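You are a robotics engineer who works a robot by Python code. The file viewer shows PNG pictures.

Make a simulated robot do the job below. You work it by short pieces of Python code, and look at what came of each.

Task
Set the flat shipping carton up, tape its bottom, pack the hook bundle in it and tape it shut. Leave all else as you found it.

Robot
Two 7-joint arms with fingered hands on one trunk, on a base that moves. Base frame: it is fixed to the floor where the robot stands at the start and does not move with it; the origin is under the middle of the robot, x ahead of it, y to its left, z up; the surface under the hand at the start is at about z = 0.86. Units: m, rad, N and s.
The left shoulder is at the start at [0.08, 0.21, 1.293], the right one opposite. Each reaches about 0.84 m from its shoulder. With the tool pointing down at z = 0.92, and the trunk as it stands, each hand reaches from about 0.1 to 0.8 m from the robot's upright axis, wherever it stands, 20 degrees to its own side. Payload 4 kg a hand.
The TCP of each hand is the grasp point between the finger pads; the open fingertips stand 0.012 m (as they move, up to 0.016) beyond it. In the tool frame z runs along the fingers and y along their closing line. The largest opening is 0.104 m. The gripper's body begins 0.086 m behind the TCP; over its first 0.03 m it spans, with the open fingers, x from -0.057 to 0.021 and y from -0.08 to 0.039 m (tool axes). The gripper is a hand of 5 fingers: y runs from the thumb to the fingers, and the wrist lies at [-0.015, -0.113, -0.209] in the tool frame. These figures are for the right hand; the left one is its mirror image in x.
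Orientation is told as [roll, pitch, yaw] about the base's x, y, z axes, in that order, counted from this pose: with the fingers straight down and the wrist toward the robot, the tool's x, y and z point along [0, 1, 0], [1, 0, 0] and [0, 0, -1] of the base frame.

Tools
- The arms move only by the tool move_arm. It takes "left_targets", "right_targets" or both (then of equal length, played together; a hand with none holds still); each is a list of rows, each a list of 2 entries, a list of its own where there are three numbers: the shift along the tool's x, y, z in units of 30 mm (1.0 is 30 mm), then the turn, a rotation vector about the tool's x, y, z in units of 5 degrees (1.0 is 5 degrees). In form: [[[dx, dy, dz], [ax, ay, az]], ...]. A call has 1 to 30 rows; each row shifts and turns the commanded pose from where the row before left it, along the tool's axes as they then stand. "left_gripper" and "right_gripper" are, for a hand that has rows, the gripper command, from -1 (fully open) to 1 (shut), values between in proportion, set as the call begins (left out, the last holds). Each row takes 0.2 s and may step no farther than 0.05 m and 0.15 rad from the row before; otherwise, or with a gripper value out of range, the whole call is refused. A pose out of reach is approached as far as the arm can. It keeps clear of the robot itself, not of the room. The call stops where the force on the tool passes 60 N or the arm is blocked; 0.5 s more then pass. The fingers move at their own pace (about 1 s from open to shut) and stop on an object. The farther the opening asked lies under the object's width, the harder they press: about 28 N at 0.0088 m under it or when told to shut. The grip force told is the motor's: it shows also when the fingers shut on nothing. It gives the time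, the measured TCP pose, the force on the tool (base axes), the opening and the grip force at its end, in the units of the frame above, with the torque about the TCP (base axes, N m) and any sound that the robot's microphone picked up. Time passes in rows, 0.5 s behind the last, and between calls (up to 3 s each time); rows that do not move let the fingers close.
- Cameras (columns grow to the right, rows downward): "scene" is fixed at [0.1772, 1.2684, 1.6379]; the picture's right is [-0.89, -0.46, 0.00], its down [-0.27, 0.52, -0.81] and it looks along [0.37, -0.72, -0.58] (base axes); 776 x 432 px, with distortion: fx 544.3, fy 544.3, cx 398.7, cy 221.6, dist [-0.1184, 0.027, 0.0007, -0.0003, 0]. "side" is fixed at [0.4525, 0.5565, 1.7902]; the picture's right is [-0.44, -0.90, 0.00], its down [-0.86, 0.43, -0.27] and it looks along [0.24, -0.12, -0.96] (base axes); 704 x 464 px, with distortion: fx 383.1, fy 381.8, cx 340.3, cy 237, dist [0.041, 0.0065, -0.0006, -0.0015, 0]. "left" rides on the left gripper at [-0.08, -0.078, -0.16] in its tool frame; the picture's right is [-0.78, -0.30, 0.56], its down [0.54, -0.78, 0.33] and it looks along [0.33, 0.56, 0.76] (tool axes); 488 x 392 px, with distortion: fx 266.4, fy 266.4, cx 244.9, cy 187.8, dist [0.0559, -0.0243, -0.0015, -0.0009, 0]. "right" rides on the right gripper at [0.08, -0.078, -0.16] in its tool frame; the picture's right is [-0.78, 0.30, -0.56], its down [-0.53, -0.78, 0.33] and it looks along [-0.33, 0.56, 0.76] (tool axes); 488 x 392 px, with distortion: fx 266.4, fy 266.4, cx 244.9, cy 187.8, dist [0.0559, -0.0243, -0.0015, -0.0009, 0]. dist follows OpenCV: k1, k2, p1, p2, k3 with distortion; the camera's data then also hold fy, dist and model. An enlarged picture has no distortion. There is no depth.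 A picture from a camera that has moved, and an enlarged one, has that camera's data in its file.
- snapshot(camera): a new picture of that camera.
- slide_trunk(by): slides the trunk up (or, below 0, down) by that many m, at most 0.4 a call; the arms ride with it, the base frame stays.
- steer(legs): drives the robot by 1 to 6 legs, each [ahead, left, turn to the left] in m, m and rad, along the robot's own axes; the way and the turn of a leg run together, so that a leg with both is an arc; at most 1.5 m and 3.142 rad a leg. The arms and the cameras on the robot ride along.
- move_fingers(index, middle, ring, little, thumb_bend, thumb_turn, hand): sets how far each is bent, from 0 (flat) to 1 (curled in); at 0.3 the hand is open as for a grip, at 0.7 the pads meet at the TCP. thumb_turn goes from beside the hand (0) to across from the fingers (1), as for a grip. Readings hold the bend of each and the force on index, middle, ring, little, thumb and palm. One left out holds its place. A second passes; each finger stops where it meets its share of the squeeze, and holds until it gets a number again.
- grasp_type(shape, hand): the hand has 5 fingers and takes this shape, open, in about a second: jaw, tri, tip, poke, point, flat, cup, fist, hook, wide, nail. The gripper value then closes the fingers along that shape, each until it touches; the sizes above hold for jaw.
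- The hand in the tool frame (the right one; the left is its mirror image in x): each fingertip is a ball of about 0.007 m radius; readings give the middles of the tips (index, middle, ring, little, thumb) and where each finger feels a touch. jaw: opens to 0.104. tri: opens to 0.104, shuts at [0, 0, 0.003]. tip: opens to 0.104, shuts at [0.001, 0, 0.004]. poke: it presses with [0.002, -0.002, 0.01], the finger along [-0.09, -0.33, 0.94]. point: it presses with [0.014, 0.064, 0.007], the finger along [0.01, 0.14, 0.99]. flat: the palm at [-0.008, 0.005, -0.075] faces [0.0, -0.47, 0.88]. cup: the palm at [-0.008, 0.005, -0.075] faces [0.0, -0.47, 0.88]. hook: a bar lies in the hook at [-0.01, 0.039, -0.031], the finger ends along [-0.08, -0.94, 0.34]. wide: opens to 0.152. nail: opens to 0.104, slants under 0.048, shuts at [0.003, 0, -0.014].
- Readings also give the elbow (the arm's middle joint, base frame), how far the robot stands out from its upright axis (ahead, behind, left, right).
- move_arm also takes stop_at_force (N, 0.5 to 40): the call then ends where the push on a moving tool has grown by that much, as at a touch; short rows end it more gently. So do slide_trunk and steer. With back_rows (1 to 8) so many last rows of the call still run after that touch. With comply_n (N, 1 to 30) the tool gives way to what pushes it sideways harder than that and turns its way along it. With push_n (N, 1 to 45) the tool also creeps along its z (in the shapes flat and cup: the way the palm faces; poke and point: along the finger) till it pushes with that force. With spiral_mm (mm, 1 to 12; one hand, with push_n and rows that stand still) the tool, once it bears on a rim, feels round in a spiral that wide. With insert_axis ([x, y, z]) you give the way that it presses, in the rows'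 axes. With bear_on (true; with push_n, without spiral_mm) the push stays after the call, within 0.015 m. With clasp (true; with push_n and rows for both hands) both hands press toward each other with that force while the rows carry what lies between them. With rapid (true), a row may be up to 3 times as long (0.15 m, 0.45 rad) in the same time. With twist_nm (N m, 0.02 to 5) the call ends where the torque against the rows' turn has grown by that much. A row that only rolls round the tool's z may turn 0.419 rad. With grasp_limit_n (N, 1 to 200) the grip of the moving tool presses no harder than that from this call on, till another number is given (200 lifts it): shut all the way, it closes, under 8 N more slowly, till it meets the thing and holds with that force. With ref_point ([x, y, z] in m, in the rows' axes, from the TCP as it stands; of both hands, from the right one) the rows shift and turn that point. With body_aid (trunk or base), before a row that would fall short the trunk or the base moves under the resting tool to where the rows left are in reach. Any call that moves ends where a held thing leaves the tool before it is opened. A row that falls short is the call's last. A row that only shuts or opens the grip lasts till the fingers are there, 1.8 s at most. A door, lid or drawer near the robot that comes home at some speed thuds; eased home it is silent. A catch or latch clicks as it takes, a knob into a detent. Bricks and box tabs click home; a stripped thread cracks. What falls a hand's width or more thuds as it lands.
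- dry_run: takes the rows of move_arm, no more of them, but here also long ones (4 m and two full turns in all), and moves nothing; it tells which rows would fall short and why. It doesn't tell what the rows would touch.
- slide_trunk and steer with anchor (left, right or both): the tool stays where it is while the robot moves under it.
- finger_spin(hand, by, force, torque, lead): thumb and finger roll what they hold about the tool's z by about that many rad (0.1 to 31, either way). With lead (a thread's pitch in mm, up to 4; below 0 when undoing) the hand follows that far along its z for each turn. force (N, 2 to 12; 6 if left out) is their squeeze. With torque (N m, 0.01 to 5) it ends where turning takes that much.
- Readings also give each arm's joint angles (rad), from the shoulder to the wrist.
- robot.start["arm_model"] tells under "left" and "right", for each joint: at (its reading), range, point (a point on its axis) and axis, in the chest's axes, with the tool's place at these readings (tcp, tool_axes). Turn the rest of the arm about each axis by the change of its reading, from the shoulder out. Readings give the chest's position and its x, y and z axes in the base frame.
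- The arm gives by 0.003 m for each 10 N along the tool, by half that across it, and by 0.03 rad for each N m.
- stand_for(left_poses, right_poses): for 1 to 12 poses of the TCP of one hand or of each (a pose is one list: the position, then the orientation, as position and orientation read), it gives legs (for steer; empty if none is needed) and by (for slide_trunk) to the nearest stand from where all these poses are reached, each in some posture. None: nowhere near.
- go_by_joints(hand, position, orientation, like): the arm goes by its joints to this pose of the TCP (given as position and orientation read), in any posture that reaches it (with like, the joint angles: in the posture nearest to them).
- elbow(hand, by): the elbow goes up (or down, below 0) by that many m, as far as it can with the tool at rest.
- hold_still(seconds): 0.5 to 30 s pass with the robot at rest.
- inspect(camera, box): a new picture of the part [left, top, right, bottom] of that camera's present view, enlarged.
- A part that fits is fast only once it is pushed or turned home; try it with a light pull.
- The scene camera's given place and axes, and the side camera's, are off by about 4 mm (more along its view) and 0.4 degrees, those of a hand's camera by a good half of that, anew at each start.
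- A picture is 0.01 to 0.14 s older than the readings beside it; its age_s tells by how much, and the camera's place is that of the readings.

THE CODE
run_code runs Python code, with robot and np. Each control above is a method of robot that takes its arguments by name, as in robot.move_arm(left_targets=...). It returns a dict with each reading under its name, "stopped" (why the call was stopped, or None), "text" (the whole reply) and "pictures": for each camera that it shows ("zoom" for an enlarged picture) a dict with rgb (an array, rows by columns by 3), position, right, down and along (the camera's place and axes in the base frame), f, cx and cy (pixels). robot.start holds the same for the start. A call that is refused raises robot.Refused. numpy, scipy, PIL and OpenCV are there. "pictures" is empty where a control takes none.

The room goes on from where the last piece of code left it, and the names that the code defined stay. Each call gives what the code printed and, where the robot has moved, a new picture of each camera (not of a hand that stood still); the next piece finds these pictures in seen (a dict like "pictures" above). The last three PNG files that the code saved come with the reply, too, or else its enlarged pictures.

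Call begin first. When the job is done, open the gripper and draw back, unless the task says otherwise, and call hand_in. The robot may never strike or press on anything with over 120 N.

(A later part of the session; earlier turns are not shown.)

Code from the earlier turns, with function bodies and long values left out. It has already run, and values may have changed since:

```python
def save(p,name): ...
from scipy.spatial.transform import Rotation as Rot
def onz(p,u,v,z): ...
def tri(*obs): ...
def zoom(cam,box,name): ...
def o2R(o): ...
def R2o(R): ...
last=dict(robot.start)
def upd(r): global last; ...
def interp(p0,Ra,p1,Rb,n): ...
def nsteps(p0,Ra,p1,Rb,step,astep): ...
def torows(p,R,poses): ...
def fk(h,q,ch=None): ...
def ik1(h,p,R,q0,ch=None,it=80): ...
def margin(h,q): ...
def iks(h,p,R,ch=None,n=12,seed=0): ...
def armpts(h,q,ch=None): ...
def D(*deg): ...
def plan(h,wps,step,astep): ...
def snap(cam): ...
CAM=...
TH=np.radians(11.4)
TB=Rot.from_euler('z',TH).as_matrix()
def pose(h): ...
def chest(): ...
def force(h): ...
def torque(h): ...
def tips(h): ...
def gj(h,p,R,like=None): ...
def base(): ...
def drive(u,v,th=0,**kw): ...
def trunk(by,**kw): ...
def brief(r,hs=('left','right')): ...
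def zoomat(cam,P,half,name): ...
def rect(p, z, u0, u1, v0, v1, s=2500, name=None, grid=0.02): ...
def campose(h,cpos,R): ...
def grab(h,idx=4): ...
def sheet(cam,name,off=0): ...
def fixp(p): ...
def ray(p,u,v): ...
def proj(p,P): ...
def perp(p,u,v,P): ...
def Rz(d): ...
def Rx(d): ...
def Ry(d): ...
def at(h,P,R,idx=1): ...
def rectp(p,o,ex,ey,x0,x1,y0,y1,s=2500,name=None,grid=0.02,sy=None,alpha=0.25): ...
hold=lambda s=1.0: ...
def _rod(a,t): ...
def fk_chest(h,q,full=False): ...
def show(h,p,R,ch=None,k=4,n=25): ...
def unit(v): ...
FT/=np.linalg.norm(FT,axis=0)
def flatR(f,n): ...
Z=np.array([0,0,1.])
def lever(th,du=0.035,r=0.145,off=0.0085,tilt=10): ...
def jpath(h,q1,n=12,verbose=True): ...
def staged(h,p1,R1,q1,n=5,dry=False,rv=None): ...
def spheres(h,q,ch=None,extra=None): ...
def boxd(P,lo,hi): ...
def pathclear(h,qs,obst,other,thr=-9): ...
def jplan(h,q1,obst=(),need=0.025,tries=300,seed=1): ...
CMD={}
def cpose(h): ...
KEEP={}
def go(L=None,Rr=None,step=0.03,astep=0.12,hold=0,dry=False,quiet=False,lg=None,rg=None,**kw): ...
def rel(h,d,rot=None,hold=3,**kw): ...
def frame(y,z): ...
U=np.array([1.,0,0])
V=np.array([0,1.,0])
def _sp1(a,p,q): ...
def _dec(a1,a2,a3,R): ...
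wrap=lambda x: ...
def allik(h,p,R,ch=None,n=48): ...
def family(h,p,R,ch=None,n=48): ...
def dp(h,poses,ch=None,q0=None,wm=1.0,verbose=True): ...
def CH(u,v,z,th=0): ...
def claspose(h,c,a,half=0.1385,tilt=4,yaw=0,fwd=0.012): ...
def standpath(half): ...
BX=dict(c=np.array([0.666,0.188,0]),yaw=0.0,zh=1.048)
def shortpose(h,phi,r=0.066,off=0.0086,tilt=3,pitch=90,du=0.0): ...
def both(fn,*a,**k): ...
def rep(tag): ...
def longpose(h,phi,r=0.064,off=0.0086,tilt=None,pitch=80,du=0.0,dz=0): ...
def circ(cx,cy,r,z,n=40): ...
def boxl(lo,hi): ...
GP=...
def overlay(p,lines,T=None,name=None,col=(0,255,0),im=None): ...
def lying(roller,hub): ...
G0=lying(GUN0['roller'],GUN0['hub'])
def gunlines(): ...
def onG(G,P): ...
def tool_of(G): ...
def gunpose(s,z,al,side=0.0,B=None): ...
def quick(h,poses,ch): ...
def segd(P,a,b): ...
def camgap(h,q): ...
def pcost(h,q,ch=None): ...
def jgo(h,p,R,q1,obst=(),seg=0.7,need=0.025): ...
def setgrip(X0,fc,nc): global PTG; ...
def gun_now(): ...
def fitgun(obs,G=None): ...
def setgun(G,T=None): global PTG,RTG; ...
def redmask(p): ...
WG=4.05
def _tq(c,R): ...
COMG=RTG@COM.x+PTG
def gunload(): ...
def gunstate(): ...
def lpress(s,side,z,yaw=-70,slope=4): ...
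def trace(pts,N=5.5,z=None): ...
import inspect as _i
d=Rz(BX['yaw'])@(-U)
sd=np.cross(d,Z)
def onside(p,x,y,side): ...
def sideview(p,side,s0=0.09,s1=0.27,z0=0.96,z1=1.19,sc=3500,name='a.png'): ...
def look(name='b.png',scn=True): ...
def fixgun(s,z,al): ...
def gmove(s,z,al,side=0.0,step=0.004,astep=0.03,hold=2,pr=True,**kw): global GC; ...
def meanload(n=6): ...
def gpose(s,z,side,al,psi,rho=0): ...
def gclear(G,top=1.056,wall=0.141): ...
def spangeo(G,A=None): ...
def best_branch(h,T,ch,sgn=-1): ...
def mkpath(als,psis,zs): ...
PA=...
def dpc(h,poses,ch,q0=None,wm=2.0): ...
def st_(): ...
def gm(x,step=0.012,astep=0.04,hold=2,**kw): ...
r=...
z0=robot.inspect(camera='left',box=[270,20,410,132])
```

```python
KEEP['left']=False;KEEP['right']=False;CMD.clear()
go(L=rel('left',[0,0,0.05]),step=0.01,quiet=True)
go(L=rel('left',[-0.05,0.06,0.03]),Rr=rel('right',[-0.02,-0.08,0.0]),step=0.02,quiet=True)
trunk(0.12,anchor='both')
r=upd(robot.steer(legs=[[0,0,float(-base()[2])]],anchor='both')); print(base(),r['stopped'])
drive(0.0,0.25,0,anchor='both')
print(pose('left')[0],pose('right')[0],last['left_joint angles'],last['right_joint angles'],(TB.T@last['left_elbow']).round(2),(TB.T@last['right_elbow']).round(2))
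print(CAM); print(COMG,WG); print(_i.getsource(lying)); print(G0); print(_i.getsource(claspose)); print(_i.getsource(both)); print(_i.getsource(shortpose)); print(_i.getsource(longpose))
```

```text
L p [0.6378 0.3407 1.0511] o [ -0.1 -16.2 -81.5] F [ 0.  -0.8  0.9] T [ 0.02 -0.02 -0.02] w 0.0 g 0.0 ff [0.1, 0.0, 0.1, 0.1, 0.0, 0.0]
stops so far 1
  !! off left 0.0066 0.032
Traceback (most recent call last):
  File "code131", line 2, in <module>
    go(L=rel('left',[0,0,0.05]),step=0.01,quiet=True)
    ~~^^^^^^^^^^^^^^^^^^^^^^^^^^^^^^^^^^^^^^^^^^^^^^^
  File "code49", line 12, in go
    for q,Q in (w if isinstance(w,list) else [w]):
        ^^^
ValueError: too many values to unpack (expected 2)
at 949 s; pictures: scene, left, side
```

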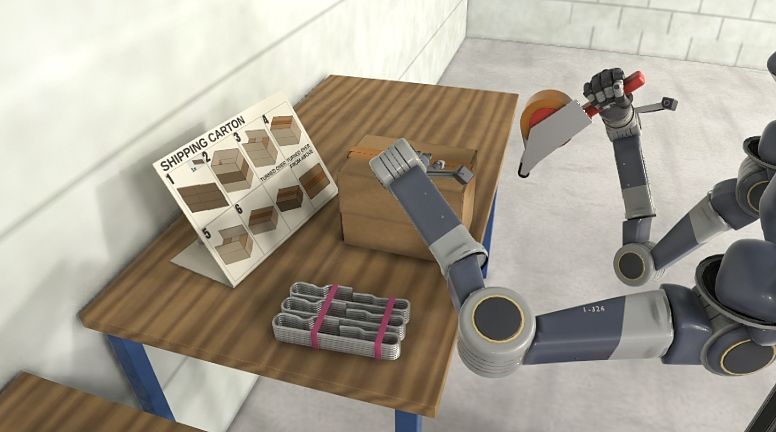

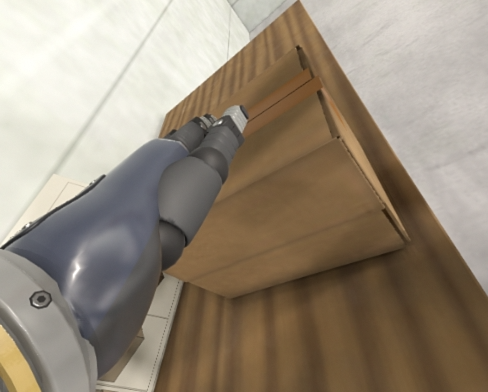

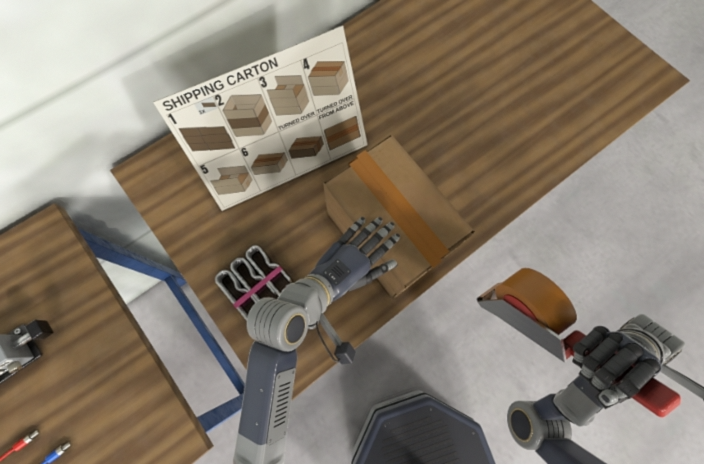

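```python
def off(h,dv): p,R=cpose(h); return (p+np.array(dv,float),R)
go(L=off('left',[-0.05,0.06,0.03]),Rr=off('right',[-0.0,-0.08,0.0]),step=0.02,quiet=True)
trunk(0.14,anchor='both')
r=upd(robot.steer(legs=[[0,0,float(-base()[2])]],anchor='both')); print(base(),r['stopped'])
drive(0.0,0.28,0,anchor='both')
print(pose('left')[0],pose('right')[0],last['left_joint angles'],last['right_joint angles'],(TB.T@last['left_elbow']).round(2),(TB.T@last['right_elbow']).round(2))
print(CAM); print(COMG,WG); print(G0)
```

```text
chest [0.0027 0.4823 1.2882] None
(np.float64(-0.001260769118518014), np.float64(0.4829777846456603), np.float64(-0.34996753472735354)) stopped in leg 1: the robot was blocked (no touch is felt but through what it carries); the commanded pose is now the measured one
base [-0.0015  0.483  -0.35  ] stopped in leg 1: the robot was blocked (no touch is felt but through what it carries); the commanded pose is now the measured one
[0.593  0.3364 1.1738] [0.2538 0.2503 1.365 ] [0.565, 1.758, -1.136, 1.07, 2.046, -1.196, -0.567] [-0.007, 0.89, 0.464, 1.969, 1.944, -1.265, 0.284] [0.43 0.73 1.2 ] [0.21 0.19 0.95]
{'left': (array([-0.08 , -0.078, -0.16 ]), array([0.33, 0.56, 0.76])), 'right': (array([ 0.08 , -0.078, -0.16 ]), array([-0.33,  0.56,  0.76]))}
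[ 0.1209  0.0481 -0.0006] 4.05
(array([ 0.886 , -0.1473,  0.888 ]), array([[-0.9875, -0.1576, -0.    ],
       [-0.1576,  0.9875, -0.    ],
       [ 0.    ,  0.    , -1.    ]]))
at 966 s; pictures: scene, right, left, side
```

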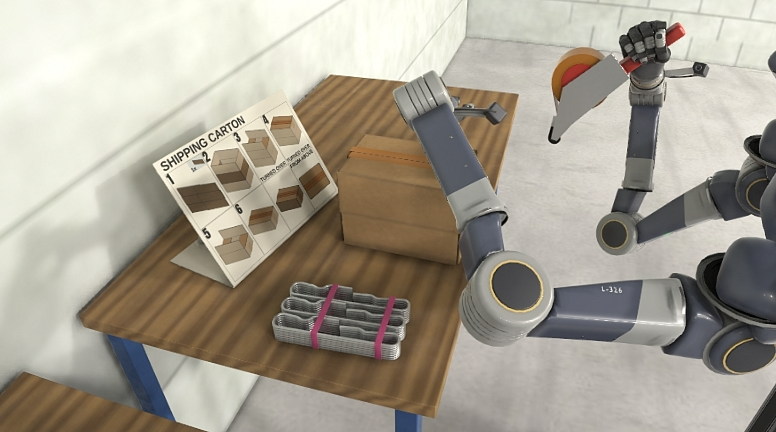

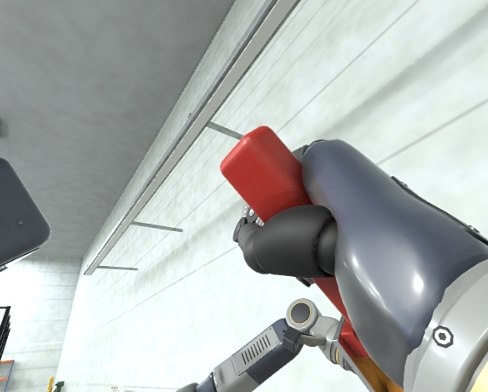

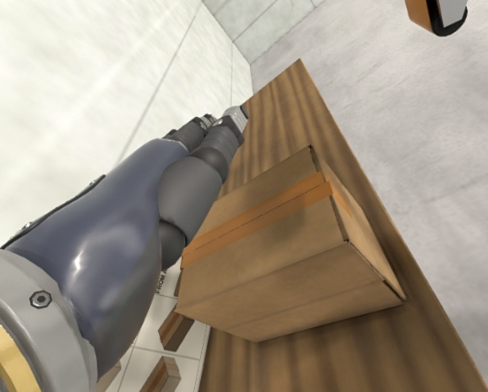

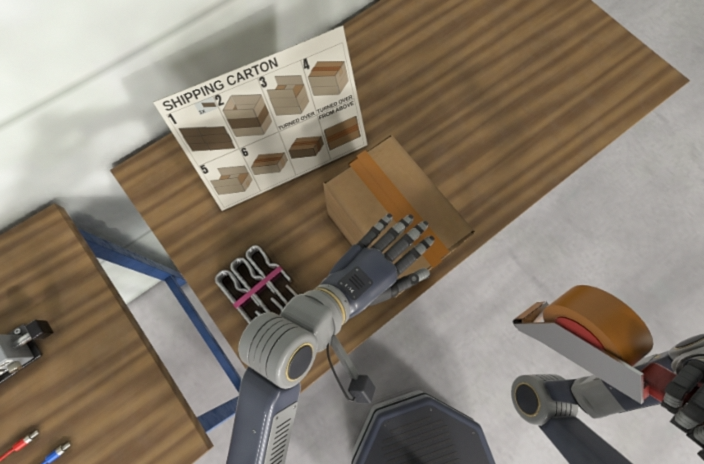

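```python
print(last['text']); print(chest()[0], base())
```

```text
time_s: 966.2
left_position: [0.5148, 0.447, 1.1738]
left_orientation: [0.004, -0.331, -1.28]
left_wrist_force: [1.6, 0.0, 0.1]
left_wrist_torque: [0.05, -0.02, -0.02]
left_gripper_width: 0.0
left_grasp_force: 0.0
left_shape: flat
left_bend: [0.0, 0.0, 0.0, 0.0, 0.7, 0.0]
left_finger forces: [0.0, 0.0, 0.0, 0.1, 0.0, 0.0]
left_fingertips: [[-0.0112, 0.0956, -0.0248], [0.0105, 0.1062, -0.0193], [0.0334, 0.0977, -0.0235], [0.0546, 0.0781, -0.0376], [-0.041, 0.0567, -0.0474]]
left_joint angles: [0.565, 1.758, -1.136, 1.07, 2.046, -1.196, -0.567]
left_elbow: [0.2769, 0.8028, 1.1997]
right_position: [0.1993, 0.2955, 1.365]
right_orientation: [1.996, -1.167, -0.224]
right_wrist_force: [0.6, 0.4, -4.1]
right_wrist_torque: [0.19, 0.46, -0.01]
right_gripper_width: 0.0209
right_grasp_force: 64.2
right_shape: fingers
right_bend: [0.91, 0.94, 0.92, 0.89, 0.84, 0.92]
right_finger forces: [29.9, 7.6, 9.8, 7.4, 18.3, 55.2]
right_fingertips: [[0.0045, -0.0029, -0.0452], [-0.0095, -0.0128, -0.0462], [-0.0239, -0.0195, -0.0479], [-0.0347, -0.0153, -0.0482], [0.0053, 0.0178, -0.0158]]
right_touch: [[0.0076, -0.0043, -0.0448], [-0.0097, -0.0124, -0.0505], [-0.0241, -0.0172, -0.0513], [-0.0342, -0.0152, -0.0511], [0.0067, -0.0142, -0.058]]
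right_joint angles: [-0.007, 0.89, 0.464, 1.969, 1.944, -1.265, 0.284]
right_elbow: [0.1715, 0.2329, 0.9502]
trunk travel left (down, up): [-0.528, 0.312]
robot x, y, heading: [-0.0969, 0.4732, -0.151]
stands out: [0.692, 0.27, 0.455, 0.374]
chest position: [-0.0928, 0.4716, 1.1538]
chest axes: [[0.9886, -0.1504, -0.003], [0.1504, 0.9886, -0.0001], [0.003, -0.0004, 1.0]]
stops so far: 3
stopped in leg 1: the robot was blocked (no touch is felt but through what it carries); the commanded pose is now the measured one
[0.0022 0.4806 1.1538] (np.float64(-0.001456823353442359), np.float64(0.48301731611373616), np.float64(-0.34996753472735354))
at 966 s; pictures: none, as the robot has not moved
```

```python
CMD.clear()
r=trunk(0.05); print(r['text'].split('\n')[-6:]); print(pose('left')[0],pose('right')[0])
hold(1.0); print(chest()[0],pose('left')[0],pose('right')[0])
save(snap('scene'),'a.png')
z0=robot.inspect(camera='side',box=[200,280,600,464]); save(z0['pictures']['zoom'],'b.png')
```

```text
chest [0.003  0.482  1.2026] None
['trunk travel left (down, up): [-0.578, 0.262]', 'robot x, y, heading: [-0.0969, 0.4732, -0.151]', 'stands out: [0.693, 0.27, 0.455, 0.374]', 'chest position: [-0.0923, 0.4731, 1.2026]', 'chest axes: [[0.9886, -0.1504, -0.0036], [0.1504, 0.9886, -0.0002], [0.0036, -0.0004, 1.0]]', 'stops so far: 3']
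[0.592  0.3371 1.224 ] [0.255  0.2495 1.4134]
[0.0027 0.482  1.2027] [0.5919 0.3371 1.224 ] [0.2539 0.2486 1.4163]
at 968 s; pictures: scene, right, left, side, a.png, b.png
```

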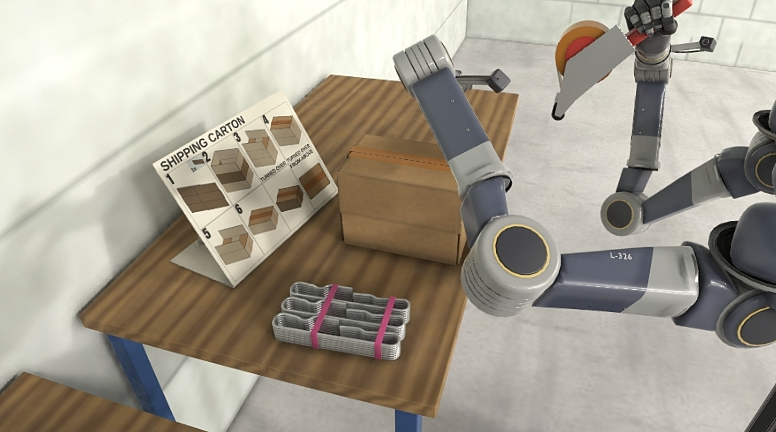

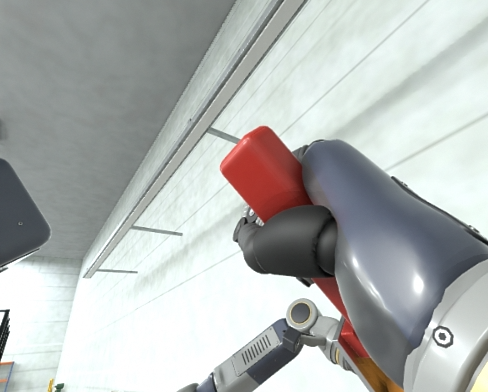

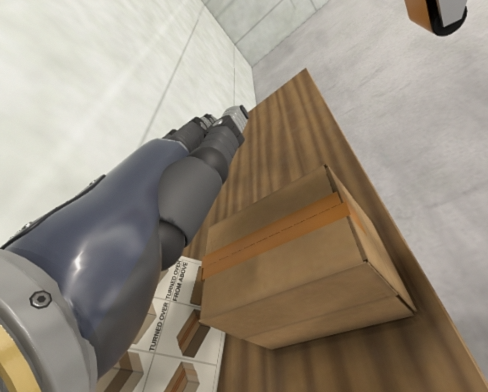

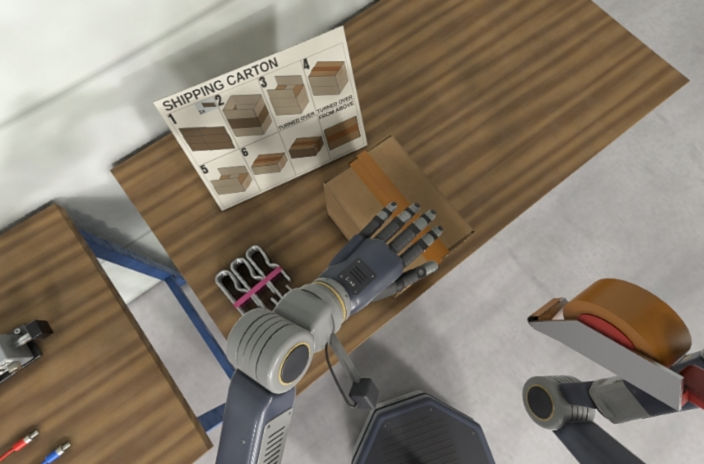

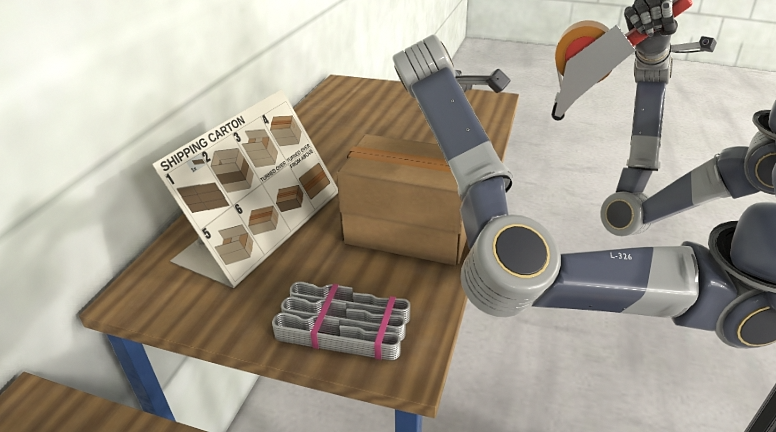

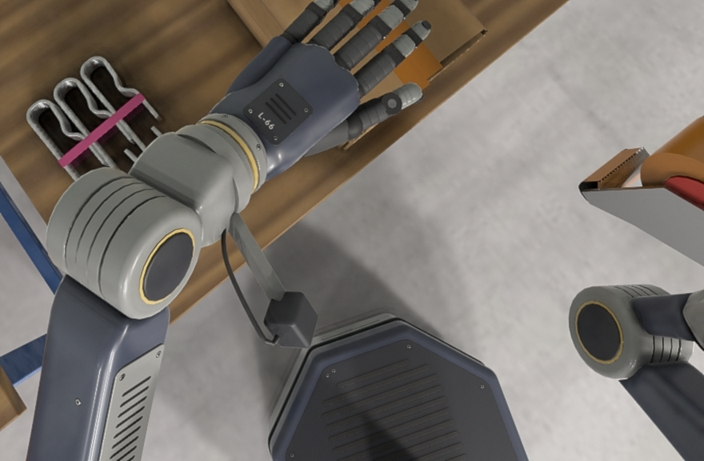

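```python
r=drive(0.0,0.42,base()[2]); print(chest()[0],pose('left')[0],pose('right')[0],last['stops so far'])
if not r['stopped']:
    r=drive(0.0,0.25,0); print(chest()[0],pose('left')[0],pose('right')[0],last['stops so far'])
```

```text
base [ 0.0008  0.4432 -0.349 ] stopped in leg 1: the robot was blocked (no touch is felt but through what it carries); the commanded pose is now the measured one
[0.0045 0.4448 1.2032] [0.5935 0.3    1.2229] [0.2546 0.2131 1.4155] 4
at 971 s; pictures: scene, right, left, side
```

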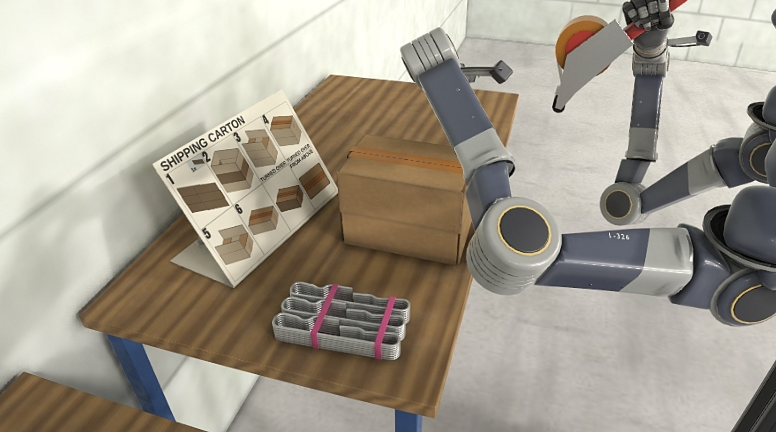

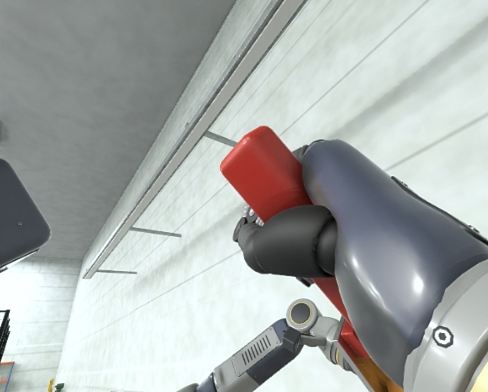

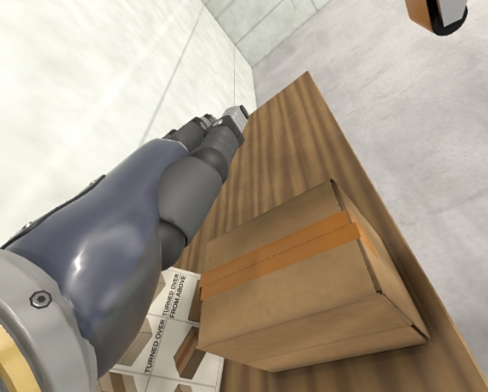

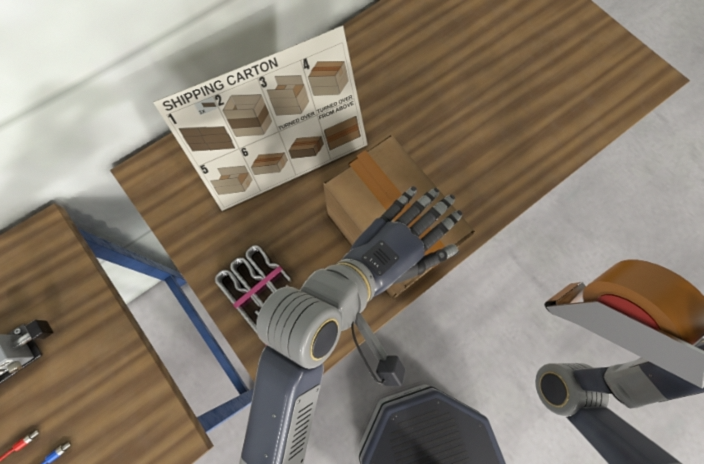

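```python
for i in range(4):
    r=upd(robot.hold_still(seconds=0.5)); print(pose('right')[0].round(4),force('right').round(1),last['right_joint angles'],pose('left')[0].round(4),force('left').round(1),last['robot x, y, heading'],chest()[0].round(4))
print(r['text'])
print(armpts('right',np.array(last['right_joint angles'])).round(3)); print(armpts('left',np.array(last['left_joint angles'])).round(3))
print(onG(gun_now(),GP['hend']), pose('right')[0]+pose('right')[1]@CAM['right'][0])
```

```text
[0.2544 0.2134 1.4156] [ 1.  -0.1 -3.9] [-0.002, 0.895, 0.459, 1.969, 1.944, -1.264, 0.288] [0.5934 0.3002 1.223 ] [-0.4 -1.3  0. ] [-0.0868, 0.4346, -0.15] [0.0044 0.445  1.2032]
[0.2545 0.2134 1.4156] [ 0.3  0.5 -3.9] [-0.002, 0.895, 0.459, 1.969, 1.944, -1.264, 0.288] [0.5933 0.3001 1.223 ] [0.2 0.1 0.6] [-0.0868, 0.4346, -0.15] [0.0044 0.445  1.2032]
[0.2545 0.2133 1.4156] [ 0.4 -0.6 -4.4] [-0.002, 0.895, 0.459, 1.969, 1.944, -1.264, 0.288] [0.5934 0.3001 1.223 ] [-0.5 -0.1  0.3] [-0.0868, 0.4346, -0.15] [0.0044 0.4449 1.2032]
[0.2545 0.2133 1.4156] [-0.1 -0.6 -3.7] [-0.002, 0.895, 0.459, 1.969, 1.944, -1.264, 0.288] [0.5934 0.3001 1.223 ] [-0.3  1.   0.6] [-0.0868, 0.4346, -0.15] [0.0044 0.4449 1.2032]
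time_s: 973.0
left_position: [0.5224, 0.4115, 1.223]
left_orientation: [0.004, -0.331, -1.278]
left_wrist_force: [-0.5, 0.9, 0.6]
left_mean force: [-0.56, 0.06, 0.0]
left_wrist_torque: [0.01, 0.01, 0.0]
left_gripper_width: 0.0
left_grasp_force: 0.1
left_shape: flat
left_bend: [0.0, 0.0, 0.0, 0.0, 0.7, 0.0]
left_finger forces: [0.0, 0.0, 0.0, 0.1, 0.0, 0.1]
left_fingertips: [[-0.0112, 0.0956, -0.0248], [0.0105, 0.1062, -0.0193], [0.0334, 0.0977, -0.0235], [0.0546, 0.0781, -0.0376], [-0.041, 0.0567, -0.0474]]
left_joint angles: [0.564, 1.756, -1.133, 1.072, 2.04, -1.197, -0.562]
left_elbow: [0.2895, 0.7687, 1.2503]
right_position: [0.2073, 0.2594, 1.4156]
right_orientation: [1.993, -1.168, -0.219]
right_wrist_force: [0.0, -0.6, -3.7]
right_mean force: [0.25, 0.13, -4.06]
right_wrist_torque: [0.18, 0.41, -0.01]
right_gripper_width: 0.0209
right_grasp_force: 64.2
right_shape: fingers
right_bend: [0.91, 0.94, 0.92, 0.89, 0.84, 0.92]
right_finger forces: [30.2, 7.5, 9.7, 7.4, 18.0, 54.9]
right_fingertips: [[0.0045, -0.0029, -0.0452], [-0.0095, -0.0128, -0.0462], [-0.0239, -0.0195, -0.0479], [-0.0347, -0.0153, -0.0482], [0.0053, 0.0178, -0.0158]]
right_touch: [[0.0075, -0.0048, -0.0433], [-0.0104, -0.0132, -0.0493], [-0.0244, -0.0182, -0.0509], [-0.0343, -0.0149, -0.0512], [0.0062, -0.0142, -0.0588]]
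right_joint angles: [-0.002, 0.895, 0.459, 1.969, 1.944, -1.264, 0.288]
right_elbow: [0.1834, 0.1934, 1.0002]
trunk travel left (down, up): [-0.577, 0.263]
robot x, y, heading: [-0.0868, 0.4346, -0.15]
stands out: [0.692, 0.27, 0.455, 0.374]
chest position: [-0.0836, 0.437, 1.2032]
chest axes: [[0.9887, -0.1498, -0.0033], [0.1498, 0.9887, -0.0001], [0.0033, -0.0004, 1.0]]
stops so far: 4
[[0.005 0.22  1.273]
 [0.005 0.22  1.203]
 [0.07  0.197 1.147]
 [0.217 0.153 1.001]
 [0.207 0.119 1.093]
 [0.219 0.025 1.273]
 [0.236 0.074 1.321]]
[[0.148 0.615 1.273]
 [0.148 0.615 1.203]
 [0.235 0.634 1.22 ]
 [0.434 0.696 1.25 ]
 [0.472 0.617 1.294]
 [0.587 0.476 1.387]
 [0.593 0.418 1.348]]
[0.2148 0.1463 1.4408] [0.1478 0.0651 1.3467]
at 973 s; pictures: scene, side
```

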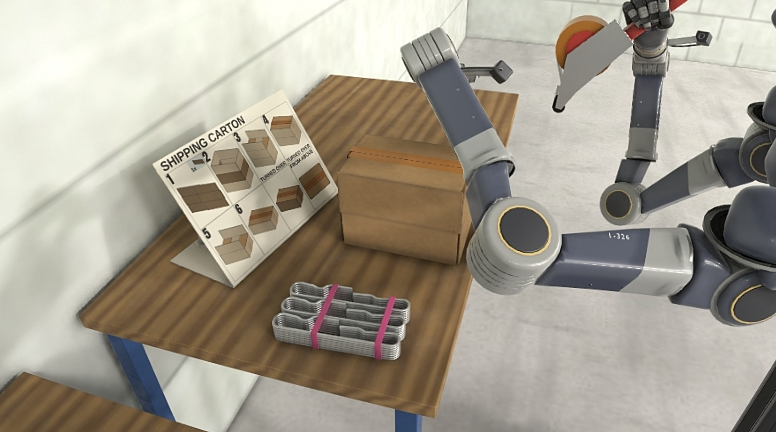

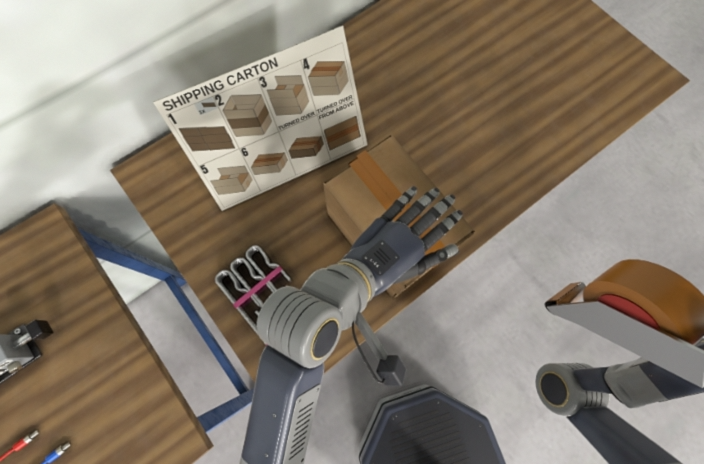

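```python
CMD.clear()
r=go(L=off('left',[-0.06,0.05,-0.03]),Rr=off('right',[0.05,-0.05,-0.12]),step=0.02); print(r['stopped'],chest()[0],last['stops so far'])
r=trunk(0.15); print(pose('left')[0],pose('right')[0])
r=go(L=off('left',[0,0,-0.13]),Rr=off('right',[0.0,0,-0.12]),step=0.02); print(r['stopped'],chest()[0],last['stops so far'])
print(last['left_joint angles'],last['right_joint angles'])
```

```text
L p [0.5331 0.3499 1.1936] o [  0.2 -19.  -84.5] F [-1.2 -0.3 -1. ] T [-0.03  0.04  0.  ] w 0.0 g 0.0 ff [0.1, 0.1, 0.1, 0.0, 0.1, 0.0]
R p [0.3039 0.1623 1.294 ] o [114.5 -66.9 -24.2] F [ 0.1  0.3 -4. ] T [ 0.29  0.4  -0.01] w 0.0209 g 63.5 ff [30.8, 7.8, 9.8, 7.5, 17.4, 54.1]
stops so far 4
None [0.0036 0.4448 1.2059] 4
chest [0.0047 0.4447 1.3519] None
[0.5328 0.3498 1.3423] [0.3057 0.1616 1.4452]
L p [0.5333 0.35   1.2128] o [  0.3 -19.1 -84.6] F [ 0.7 -0.5 -0.2] T [-0.01  0.01 -0.01] w 0.0 g 0.0 ff [0.0, 0.1, 0.2, 0.0, 0.0, 0.1]
R p [0.3057 0.1635 1.3244] o [114.2 -66.9 -24.2] F [ 0.4  0.9 -3.9] T [0.28 0.44 0.01] w 0.0209 g 63.1 ff [31.3, 7.7, 9.8, 7.3, 16.9, 53.8]
stops so far 4
None [0.0043 0.4449 1.352 ] 4
[0.888, 1.4, -1.318, 1.597, 1.868, -0.951, -0.56] [-0.073, 0.412, 0.621, 1.555, 2.238, -1.758, -0.408]
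at 979 s; pictures: scene, right, left, side
```

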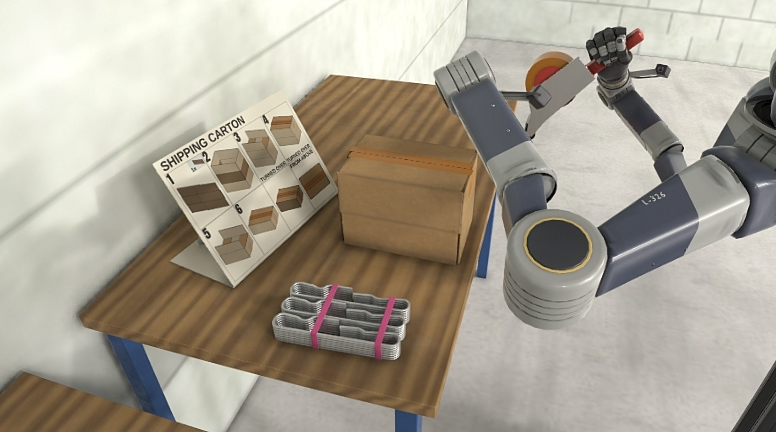

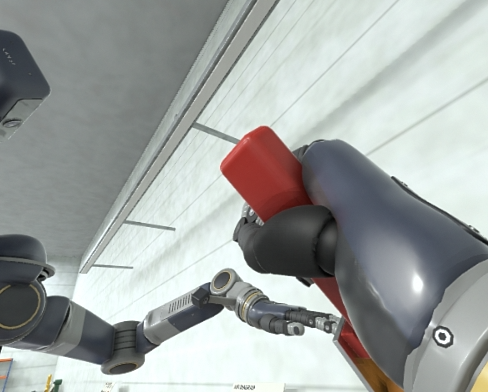

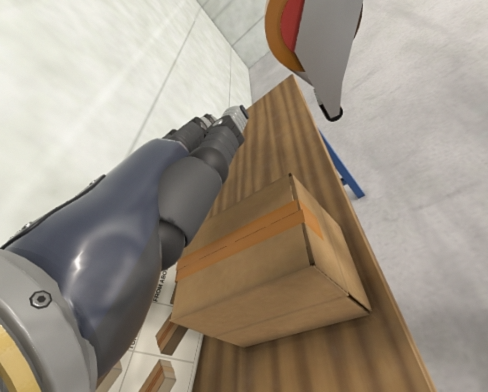

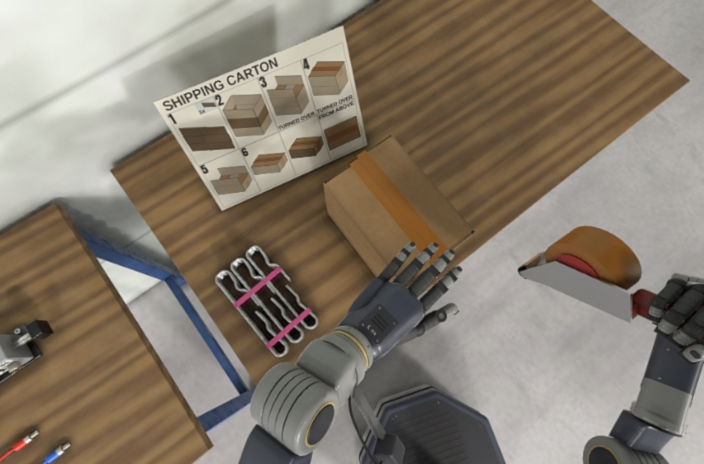

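```python
z0=robot.inspect(camera='left',box=[250,170,400,320]); save(z0['pictures']['zoom'],'b.png')
r=drive(0.0,0.38,base()[2]); print(chest()[0],pose('left')[0],pose('right')[0],last['stops so far'],last['time_s'])
```

```text
base [ 0.0012  0.4084 -0.348 ] stopped in leg 1: the robot was blocked (no touch is felt but through what it carries); the commanded pose is now the measured one
[0.004  0.4082 1.3517] [0.533  0.3163 1.2135] [0.3048 0.1282 1.3261] 5 981.7
at 982 s; pictures: scene, right, left, side, b.png
```

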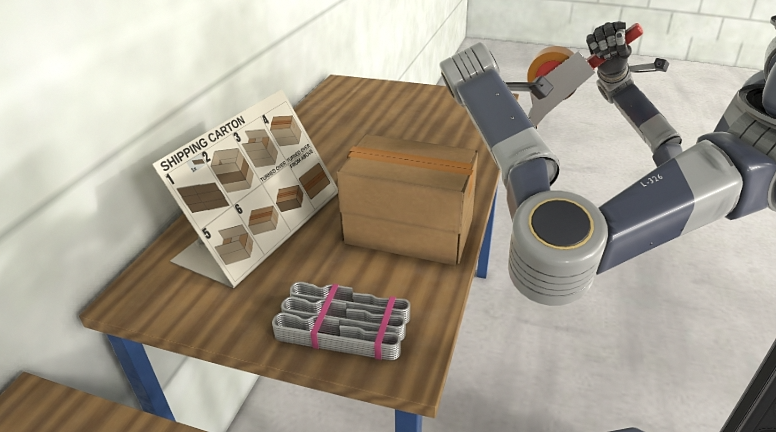

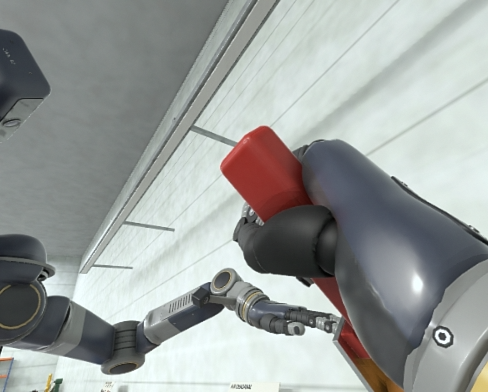

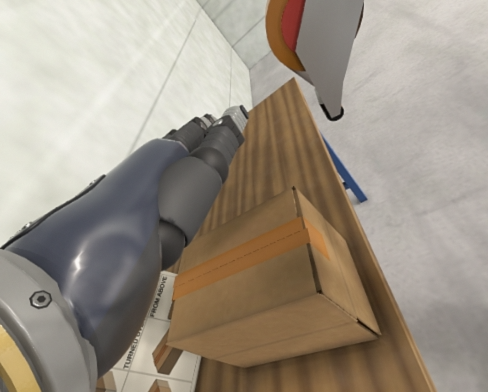

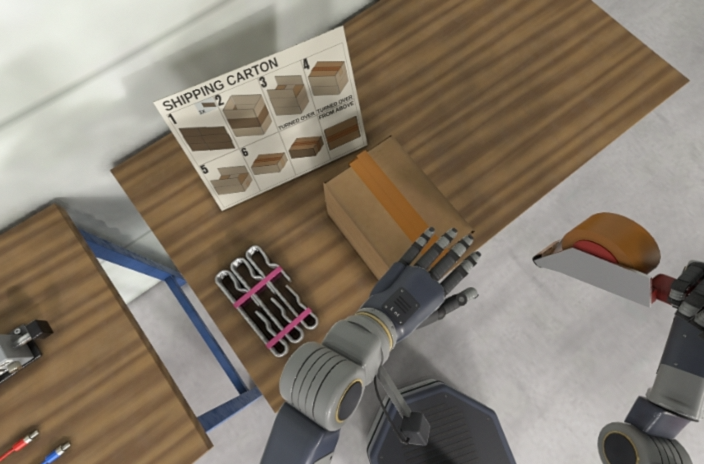

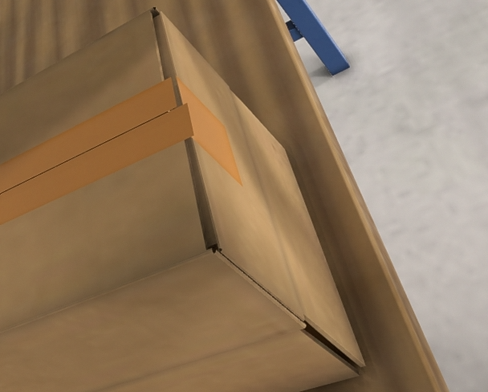

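```python
def lookposes(h,cam,target,n=12):
    c,a=CAM[h]; a=unit(a); w=unit(np.array(target,float)-cam); k=np.cross(a,w)
    R0=Rot.from_rotvec(unit(k)*np.arctan2(np.linalg.norm(k),a@w)).as_matrix()
    out=[]
    for t in np.linspace(0,2*np.pi,n,endpoint=False):
        R=Rot.from_rotvec(w*t).as_matrix()@R0; out.append((np.array(cam)-R@c,R))
    return out
q0=np.array(last['left_joint angles']);R0=pose('left')[1];res=[]
for cam in ([0.33,0.72,1.15],[0.3,0.8,1.1],[0.35,0.6,1.15],[0.2,0.85,1.1]):
    for T in lookposes('left',np.array(cam),[0.0,0.45,0.1],18):
        F=allik('left',*T)
        if not F: continue
        c=[pcost('left',q)+0.3*((q-q0)**2).sum() for q in F]; i=int(np.argmin(c))
        res.append((round(c[i],2),cam,T,F[i],np.degrees(Rot.from_matrix(R0.T@T[1]).magnitude())))
res.sort(key=lambda r:r[0])
for r in res[:5]: print(r[0],r[1],r[2][0].round(2),r[3].round(2),round(r[4]))
TL0=pose('left')
go(L=res[0][2],dry=True);
```

```text
0.75 [0.35, 0.6, 1.15] [0.3  0.61 0.96] [ 1.39  1.22 -2.07  1.64  1.75 -1.49 -0.71] 62
0.78 [0.35, 0.6, 1.15] [0.31 0.6  0.96] [ 1.25  1.27 -2.1   1.65  1.76 -1.47 -0.94] 62
0.86 [0.35, 0.6, 1.15] [0.32 0.59 0.96] [ 1.18  1.24 -2.06  1.7   1.67 -1.53 -1.14] 68
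0.9 [0.35, 0.6, 1.15] [0.29 0.61 0.97] [ 1.5   1.27 -2.13  1.66  1.82 -1.39 -0.47] 68
0.99 [0.35, 0.6, 1.15] [0.32 0.58 0.96] [ 1.08  1.31 -2.11  1.78  1.64 -1.46 -1.34] 78
['every row is in reach']
at 982 s; pictures: scene, side
```

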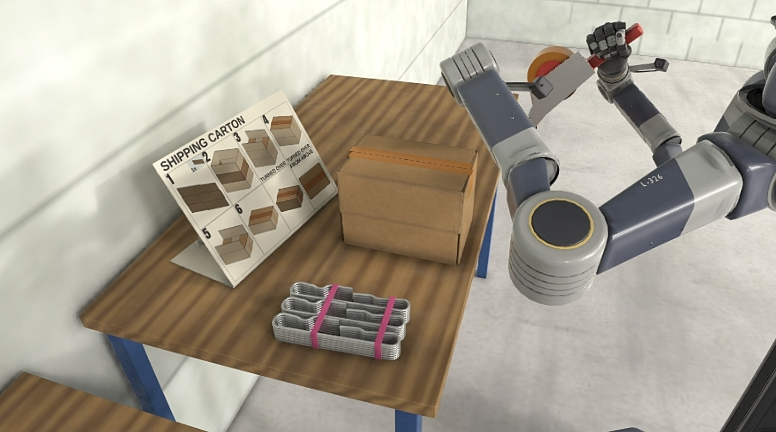

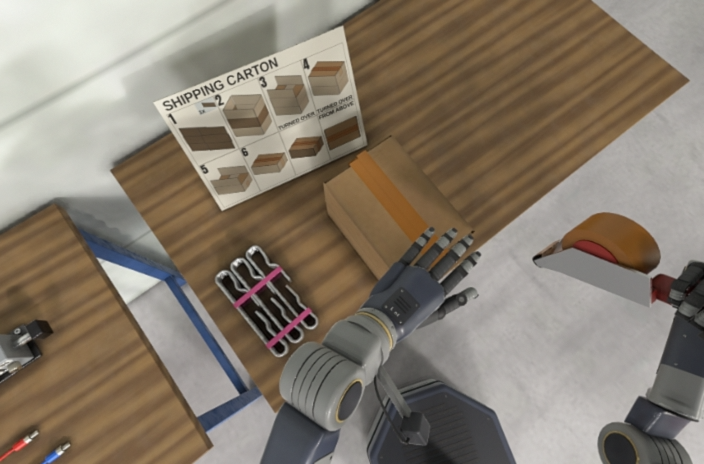

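```python
T=res[0][2]
r=go(L=[(np.array([0.40,0.50,1.12]),None),(T[0]+[0,0,0.04],T[1])],step=0.025,astep=0.08); print(r['stopped'])
```

```text
L p [0.1675 0.1045 1.1176] o [-50.3  43.  -18.3] F [-0.5  0.1  0.3] T [ 0.01 -0.01  0.02] w 0.0 g 0.1 ff [0.1, 0.0, 0.0, 0.0, 0.1, 0.1]
stops so far 5
  !! off left 0.534 1.442
None
at 990 s; pictures: scene, left, side
```

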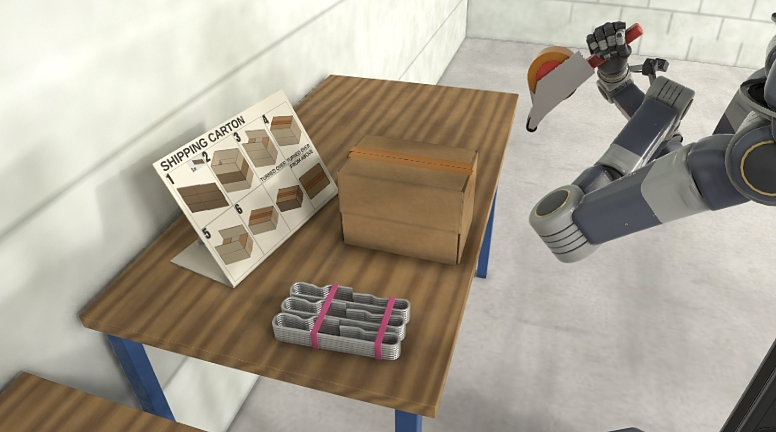

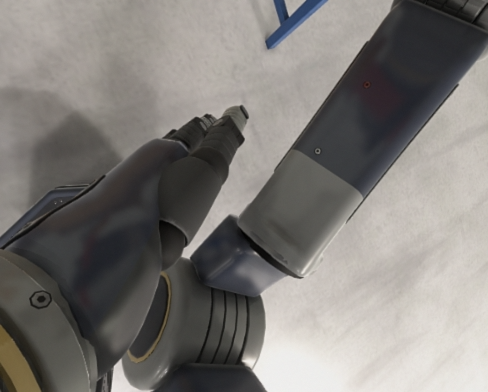

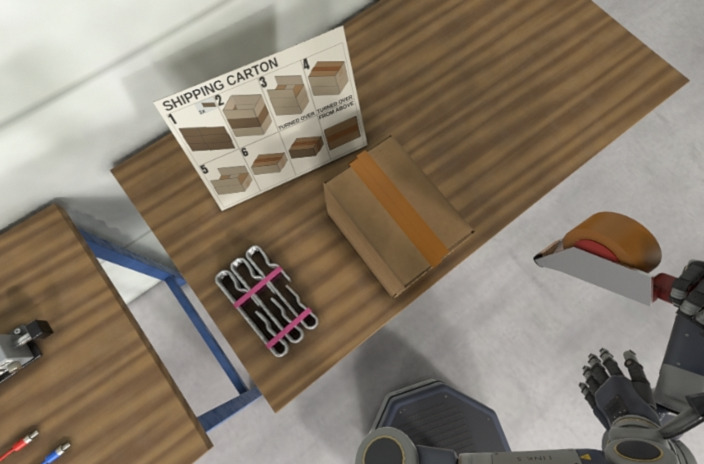

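```python
import types
used={}
for n_,f_ in list(globals().items()):
    if isinstance(f_,types.FunctionType) and f_.__globals__ is globals():
        def names(co):
            import dis
            out={i.argval for i in dis.get_instructions(co) if i.opname=='LOAD_GLOBAL'}
            for c_ in co.co_consts:
                if isinstance(c_,types.CodeType): out|=names(c_)
            return out
        for g_ in names(f_.__code__):
            if g_ in globals() and not callable(globals()[g_]) and not isinstance(globals()[g_],types.ModuleType): used.setdefault(g_,[]).append(n_)
for k_,v_ in used.items(): print(k_,v_)
```

```text
TB ['ray', 'proj', 'pose', 'chest', 'force', 'torque', 'gj', 'base', 'sheet', 'staged', 'jgo', 'st_', 'gm']
robot ['zoom', 'go', 'snap', 'gj', 'drive', 'trunk', 'grab', 'hold', 'staged', 'jgo', 'mf', 'look', 'meanload']
R0 ['o2R', 'R2o']
last ['upd', 'pose', 'brief', 'chest', 'iks', 'force', 'torque', 'tips', 'gj', 'base', 'at', 'jpath', 'staged', 'spheres', 'jplan', 'jgo', 'rep', 'mf', 'st_', 'gm']
_PT ['fk_chest', 'allik']
AM ['fk_chest', 'ik1', 'margin', 'iks', 'pcost', 'jplan', 'allik']
_AX ['fk_chest', 'allik']
CMD ['go', 'jgo', 'cpose']
TH ['base']
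CAM ['campose', 'pcost', 'jpath', 'spheres', 'camgap', 'lookposes']
S ['grab', 'fixp']
cal ['grab', 'sheet']
CORR ['fixp']
psi ['f']
al ['f']
FT ['flatR', 'setgrip']
Z ['lever', 'shortpose', 'longpose', 'lying', 'gunpose', 'gunload', 'gunstate', 'lpress', 'sideview', 'fixgun', 'meanload']
Br ['lever']
eu ['lever']
el ['lever']
FL ['lever', 'claspose', 'shortpose', 'longpose', 'lpress']
HELD ['spheres']
OBST ['clear', '_clear']
KEEP ['cpose']
U ['claspose', 'shortpose', 'longpose', 'gunpose', 'gunload', 'gunstate', 'lpress']
V ['claspose', 'shortpose', 'longpose']
yw ['standpath']
cb ['standpath']
cf ['standpath']
BX ['shortpose', 'longpose', 'gunpose', 'gunload', 'gunstate', 'lpress', 'onside', 'sideview', 'gclear', 'gm']
RTG ['tool_of', 'setgrip', 'gun_now', 'setgun']
PTG ['tool_of', 'gun_now', 'setgun']
GP ['fitgun']
WG ['_tq', 'gunload', 'meanload', 'gm']
COMG ['gunload', 'meanload']
GC ['trace']
d ['onside', 'sideview', 'fixgun', 'meanload', 'gpose', 'gclear', 'gm']
sd ['onside', 'sideview', 'meanload', 'gpose', 'gm']
GH ['gclear']
AN ['spangeo']
LP ['st_']
at 990 s; pictures: none, as the robot has not moved
```

```python
R0=np.array([[0,1,0],[1,0,0],[0,0,-1.]])
_PROT={k_:globals()[k_] for k_ in ('R0','TB','U','V','Z','S','TH','FT','FL','CAM','d','sd','D','AM','CORR','GP','WG','COMG','off','at','go','unit','force','tips','base','chest','hold')}
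def guard():
    for k_,v_ in _PROT.items():
        if globals()[k_] is not v_: print('RESTORED',k_); globals()[k_]=v_
def pose(h):
    guard(); return TB.T@np.array(last[h+'_position'],float),TB.T@o2R(last[h+'_orientation'])
CMD.clear()
for h_ in ('left','right'):
    pf,Rf=fk(h_,np.array(last[h_+'_joint angles'])); print(h_,pose(h_)[0].round(3),(pf-pose(h_)[0]).round(4),Rot.from_matrix(Rf.T@pose(h_)[1]).magnitude().round(3),last[h_+'_joint angles'])
    print(armpts(h_,np.array(last[h_+'_joint angles'])).round(2))
print(tips('left').round(2)); print(pose('left')[1].round(2)); print(U,V,Z,TH,FT)
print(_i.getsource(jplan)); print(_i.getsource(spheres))
```

```text
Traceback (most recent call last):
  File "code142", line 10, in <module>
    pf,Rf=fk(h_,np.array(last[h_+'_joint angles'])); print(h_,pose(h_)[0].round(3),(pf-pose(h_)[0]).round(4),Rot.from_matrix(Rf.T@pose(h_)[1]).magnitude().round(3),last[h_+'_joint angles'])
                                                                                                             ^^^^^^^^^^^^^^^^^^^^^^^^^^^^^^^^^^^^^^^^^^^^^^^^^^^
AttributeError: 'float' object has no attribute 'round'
at 990 s; pictures: none, as the robot has not moved
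```

```python
for h_ in ('left','right'):
    pf,Rf=fk(h_,np.array(last[h_+'_joint angles'])); print(h_,pose(h_)[0].round(3),(pf-pose(h_)[0]).round(4),round(Rot.from_matrix(Rf.T@pose(h_)[1]).magnitude(),3),last[h_+'_joint angles'])
    print(armpts(h_,np.array(last[h_+'_joint angles'])).round(2))
print(np.round(tips('left'),2)); print(pose('left')[1].round(2)); print(U,V,Z,TH,FT)
```

```text
left [0.167 0.104 1.118] [-0.0025  0.0005 -0.0009] 0.003 [-0.075, 0.873, -1.309, 1.862, 0.719, -1.314, 2.313]
[[0.15 0.58 1.43]
 [0.15 0.58 1.36]
 [0.21 0.55 1.3 ]
 [0.36 0.5  1.16]
 [0.31 0.43 1.21]
 [0.22 0.27 1.28]
 [0.21 0.22 1.23]]
right [0.304 0.125 1.324] [-0.0029 -0.      0.0008] 0.003 [-0.068, 0.401, 0.611, 1.546, 2.243, -1.763, -0.426]
[[ 0.    0.18  1.43]
 [ 0.    0.18  1.36]
 [ 0.04  0.17  1.27]
 [ 0.1   0.16  1.07]
 [ 0.15  0.09  1.12]
 [ 0.27 -0.06  1.18]
 [ 0.29 -0.01  1.23]]
[[0.25 0.09 1.07]
 [0.25 0.1  1.05]
 [0.24 0.12 1.04]
 [0.23 0.15 1.05]
 [0.25 0.09 1.12]]
[[-0.3   0.69 -0.66]
 [ 0.77 -0.23 -0.59]
 [-0.56 -0.68 -0.47]]
[1. 0. 0.] [0. 1. 0.] [0. 0. 1.] 0.19896753472735357 [[ 1.      0.      0.    ]
 [ 0.      0.8827 -0.4699]
 [ 0.      0.4699  0.8827]]
at 990 s; pictures: none, as the robot has not moved
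```

```python
r=go(L=off('left',[0.10,0.13,0.0]),step=0.015,stop_at_force=6); print(r['stopped'],last['left_joint angles'])
TV=res[0][2]
go(L=(TV[0]+[0,0,0.04],TV[1]),dry=True);
```

```text
L p [0.2663 0.2362 1.1163] o [-50.3  43.  -18.4] F [-0.6 -0.6  0.6] T [-0.03 -0.04  0.01] w 0.0 g 0.0 ff [0.0, 0.0, 0.0, 0.0, 0.0, 0.0]
stops so far 5
None [0.672, 0.785, -1.475, 2.115, 0.983, -1.344, 1.871]
['every row is in reach']
at 998 s; pictures: scene, left, side
```

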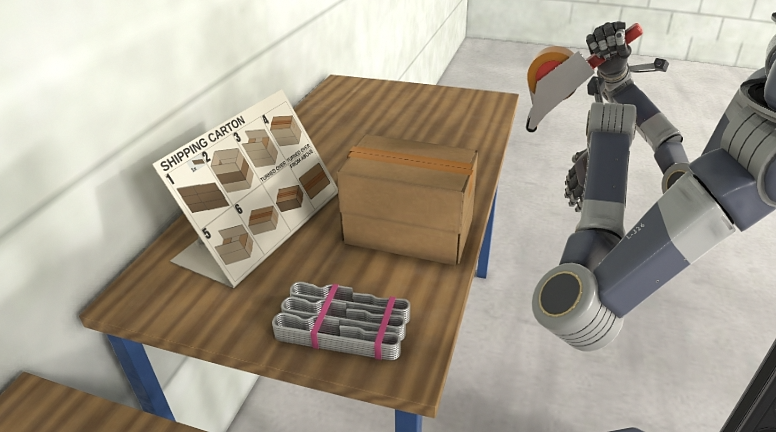

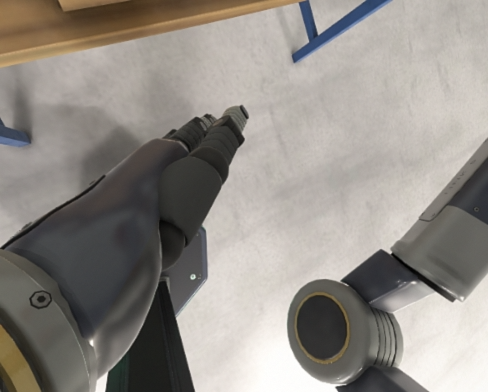

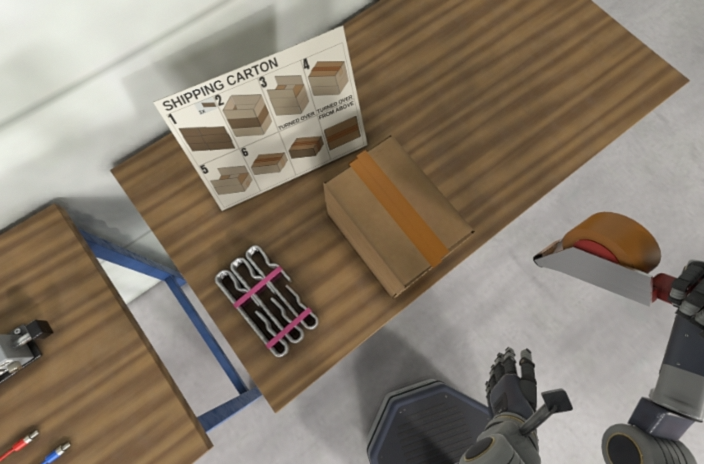

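```python
r=go(L=(TV[0]+[0.02,0,0.05],TV[1]),step=0.025,astep=0.08); print(r['stopped'],last['left_joint angles'],(TB.T@last['left_elbow']).round(2))
```

```text
L p [0.3174 0.6072 1.0104] o [-44.1  24.6 -98.8] F [-0.1  0.   1.1] T [-0.03 -0.   -0.03] w 0.0 g 0.0 ff [0.0, 0.1, 0.1, 0.1, 0.2, 0.0]
stops so far 5
None [1.438, 1.107, -1.813, 1.663, 1.665, -1.761, -0.637] [0.26 0.83 1.23]
at 1003 s; pictures: scene, left, side
```

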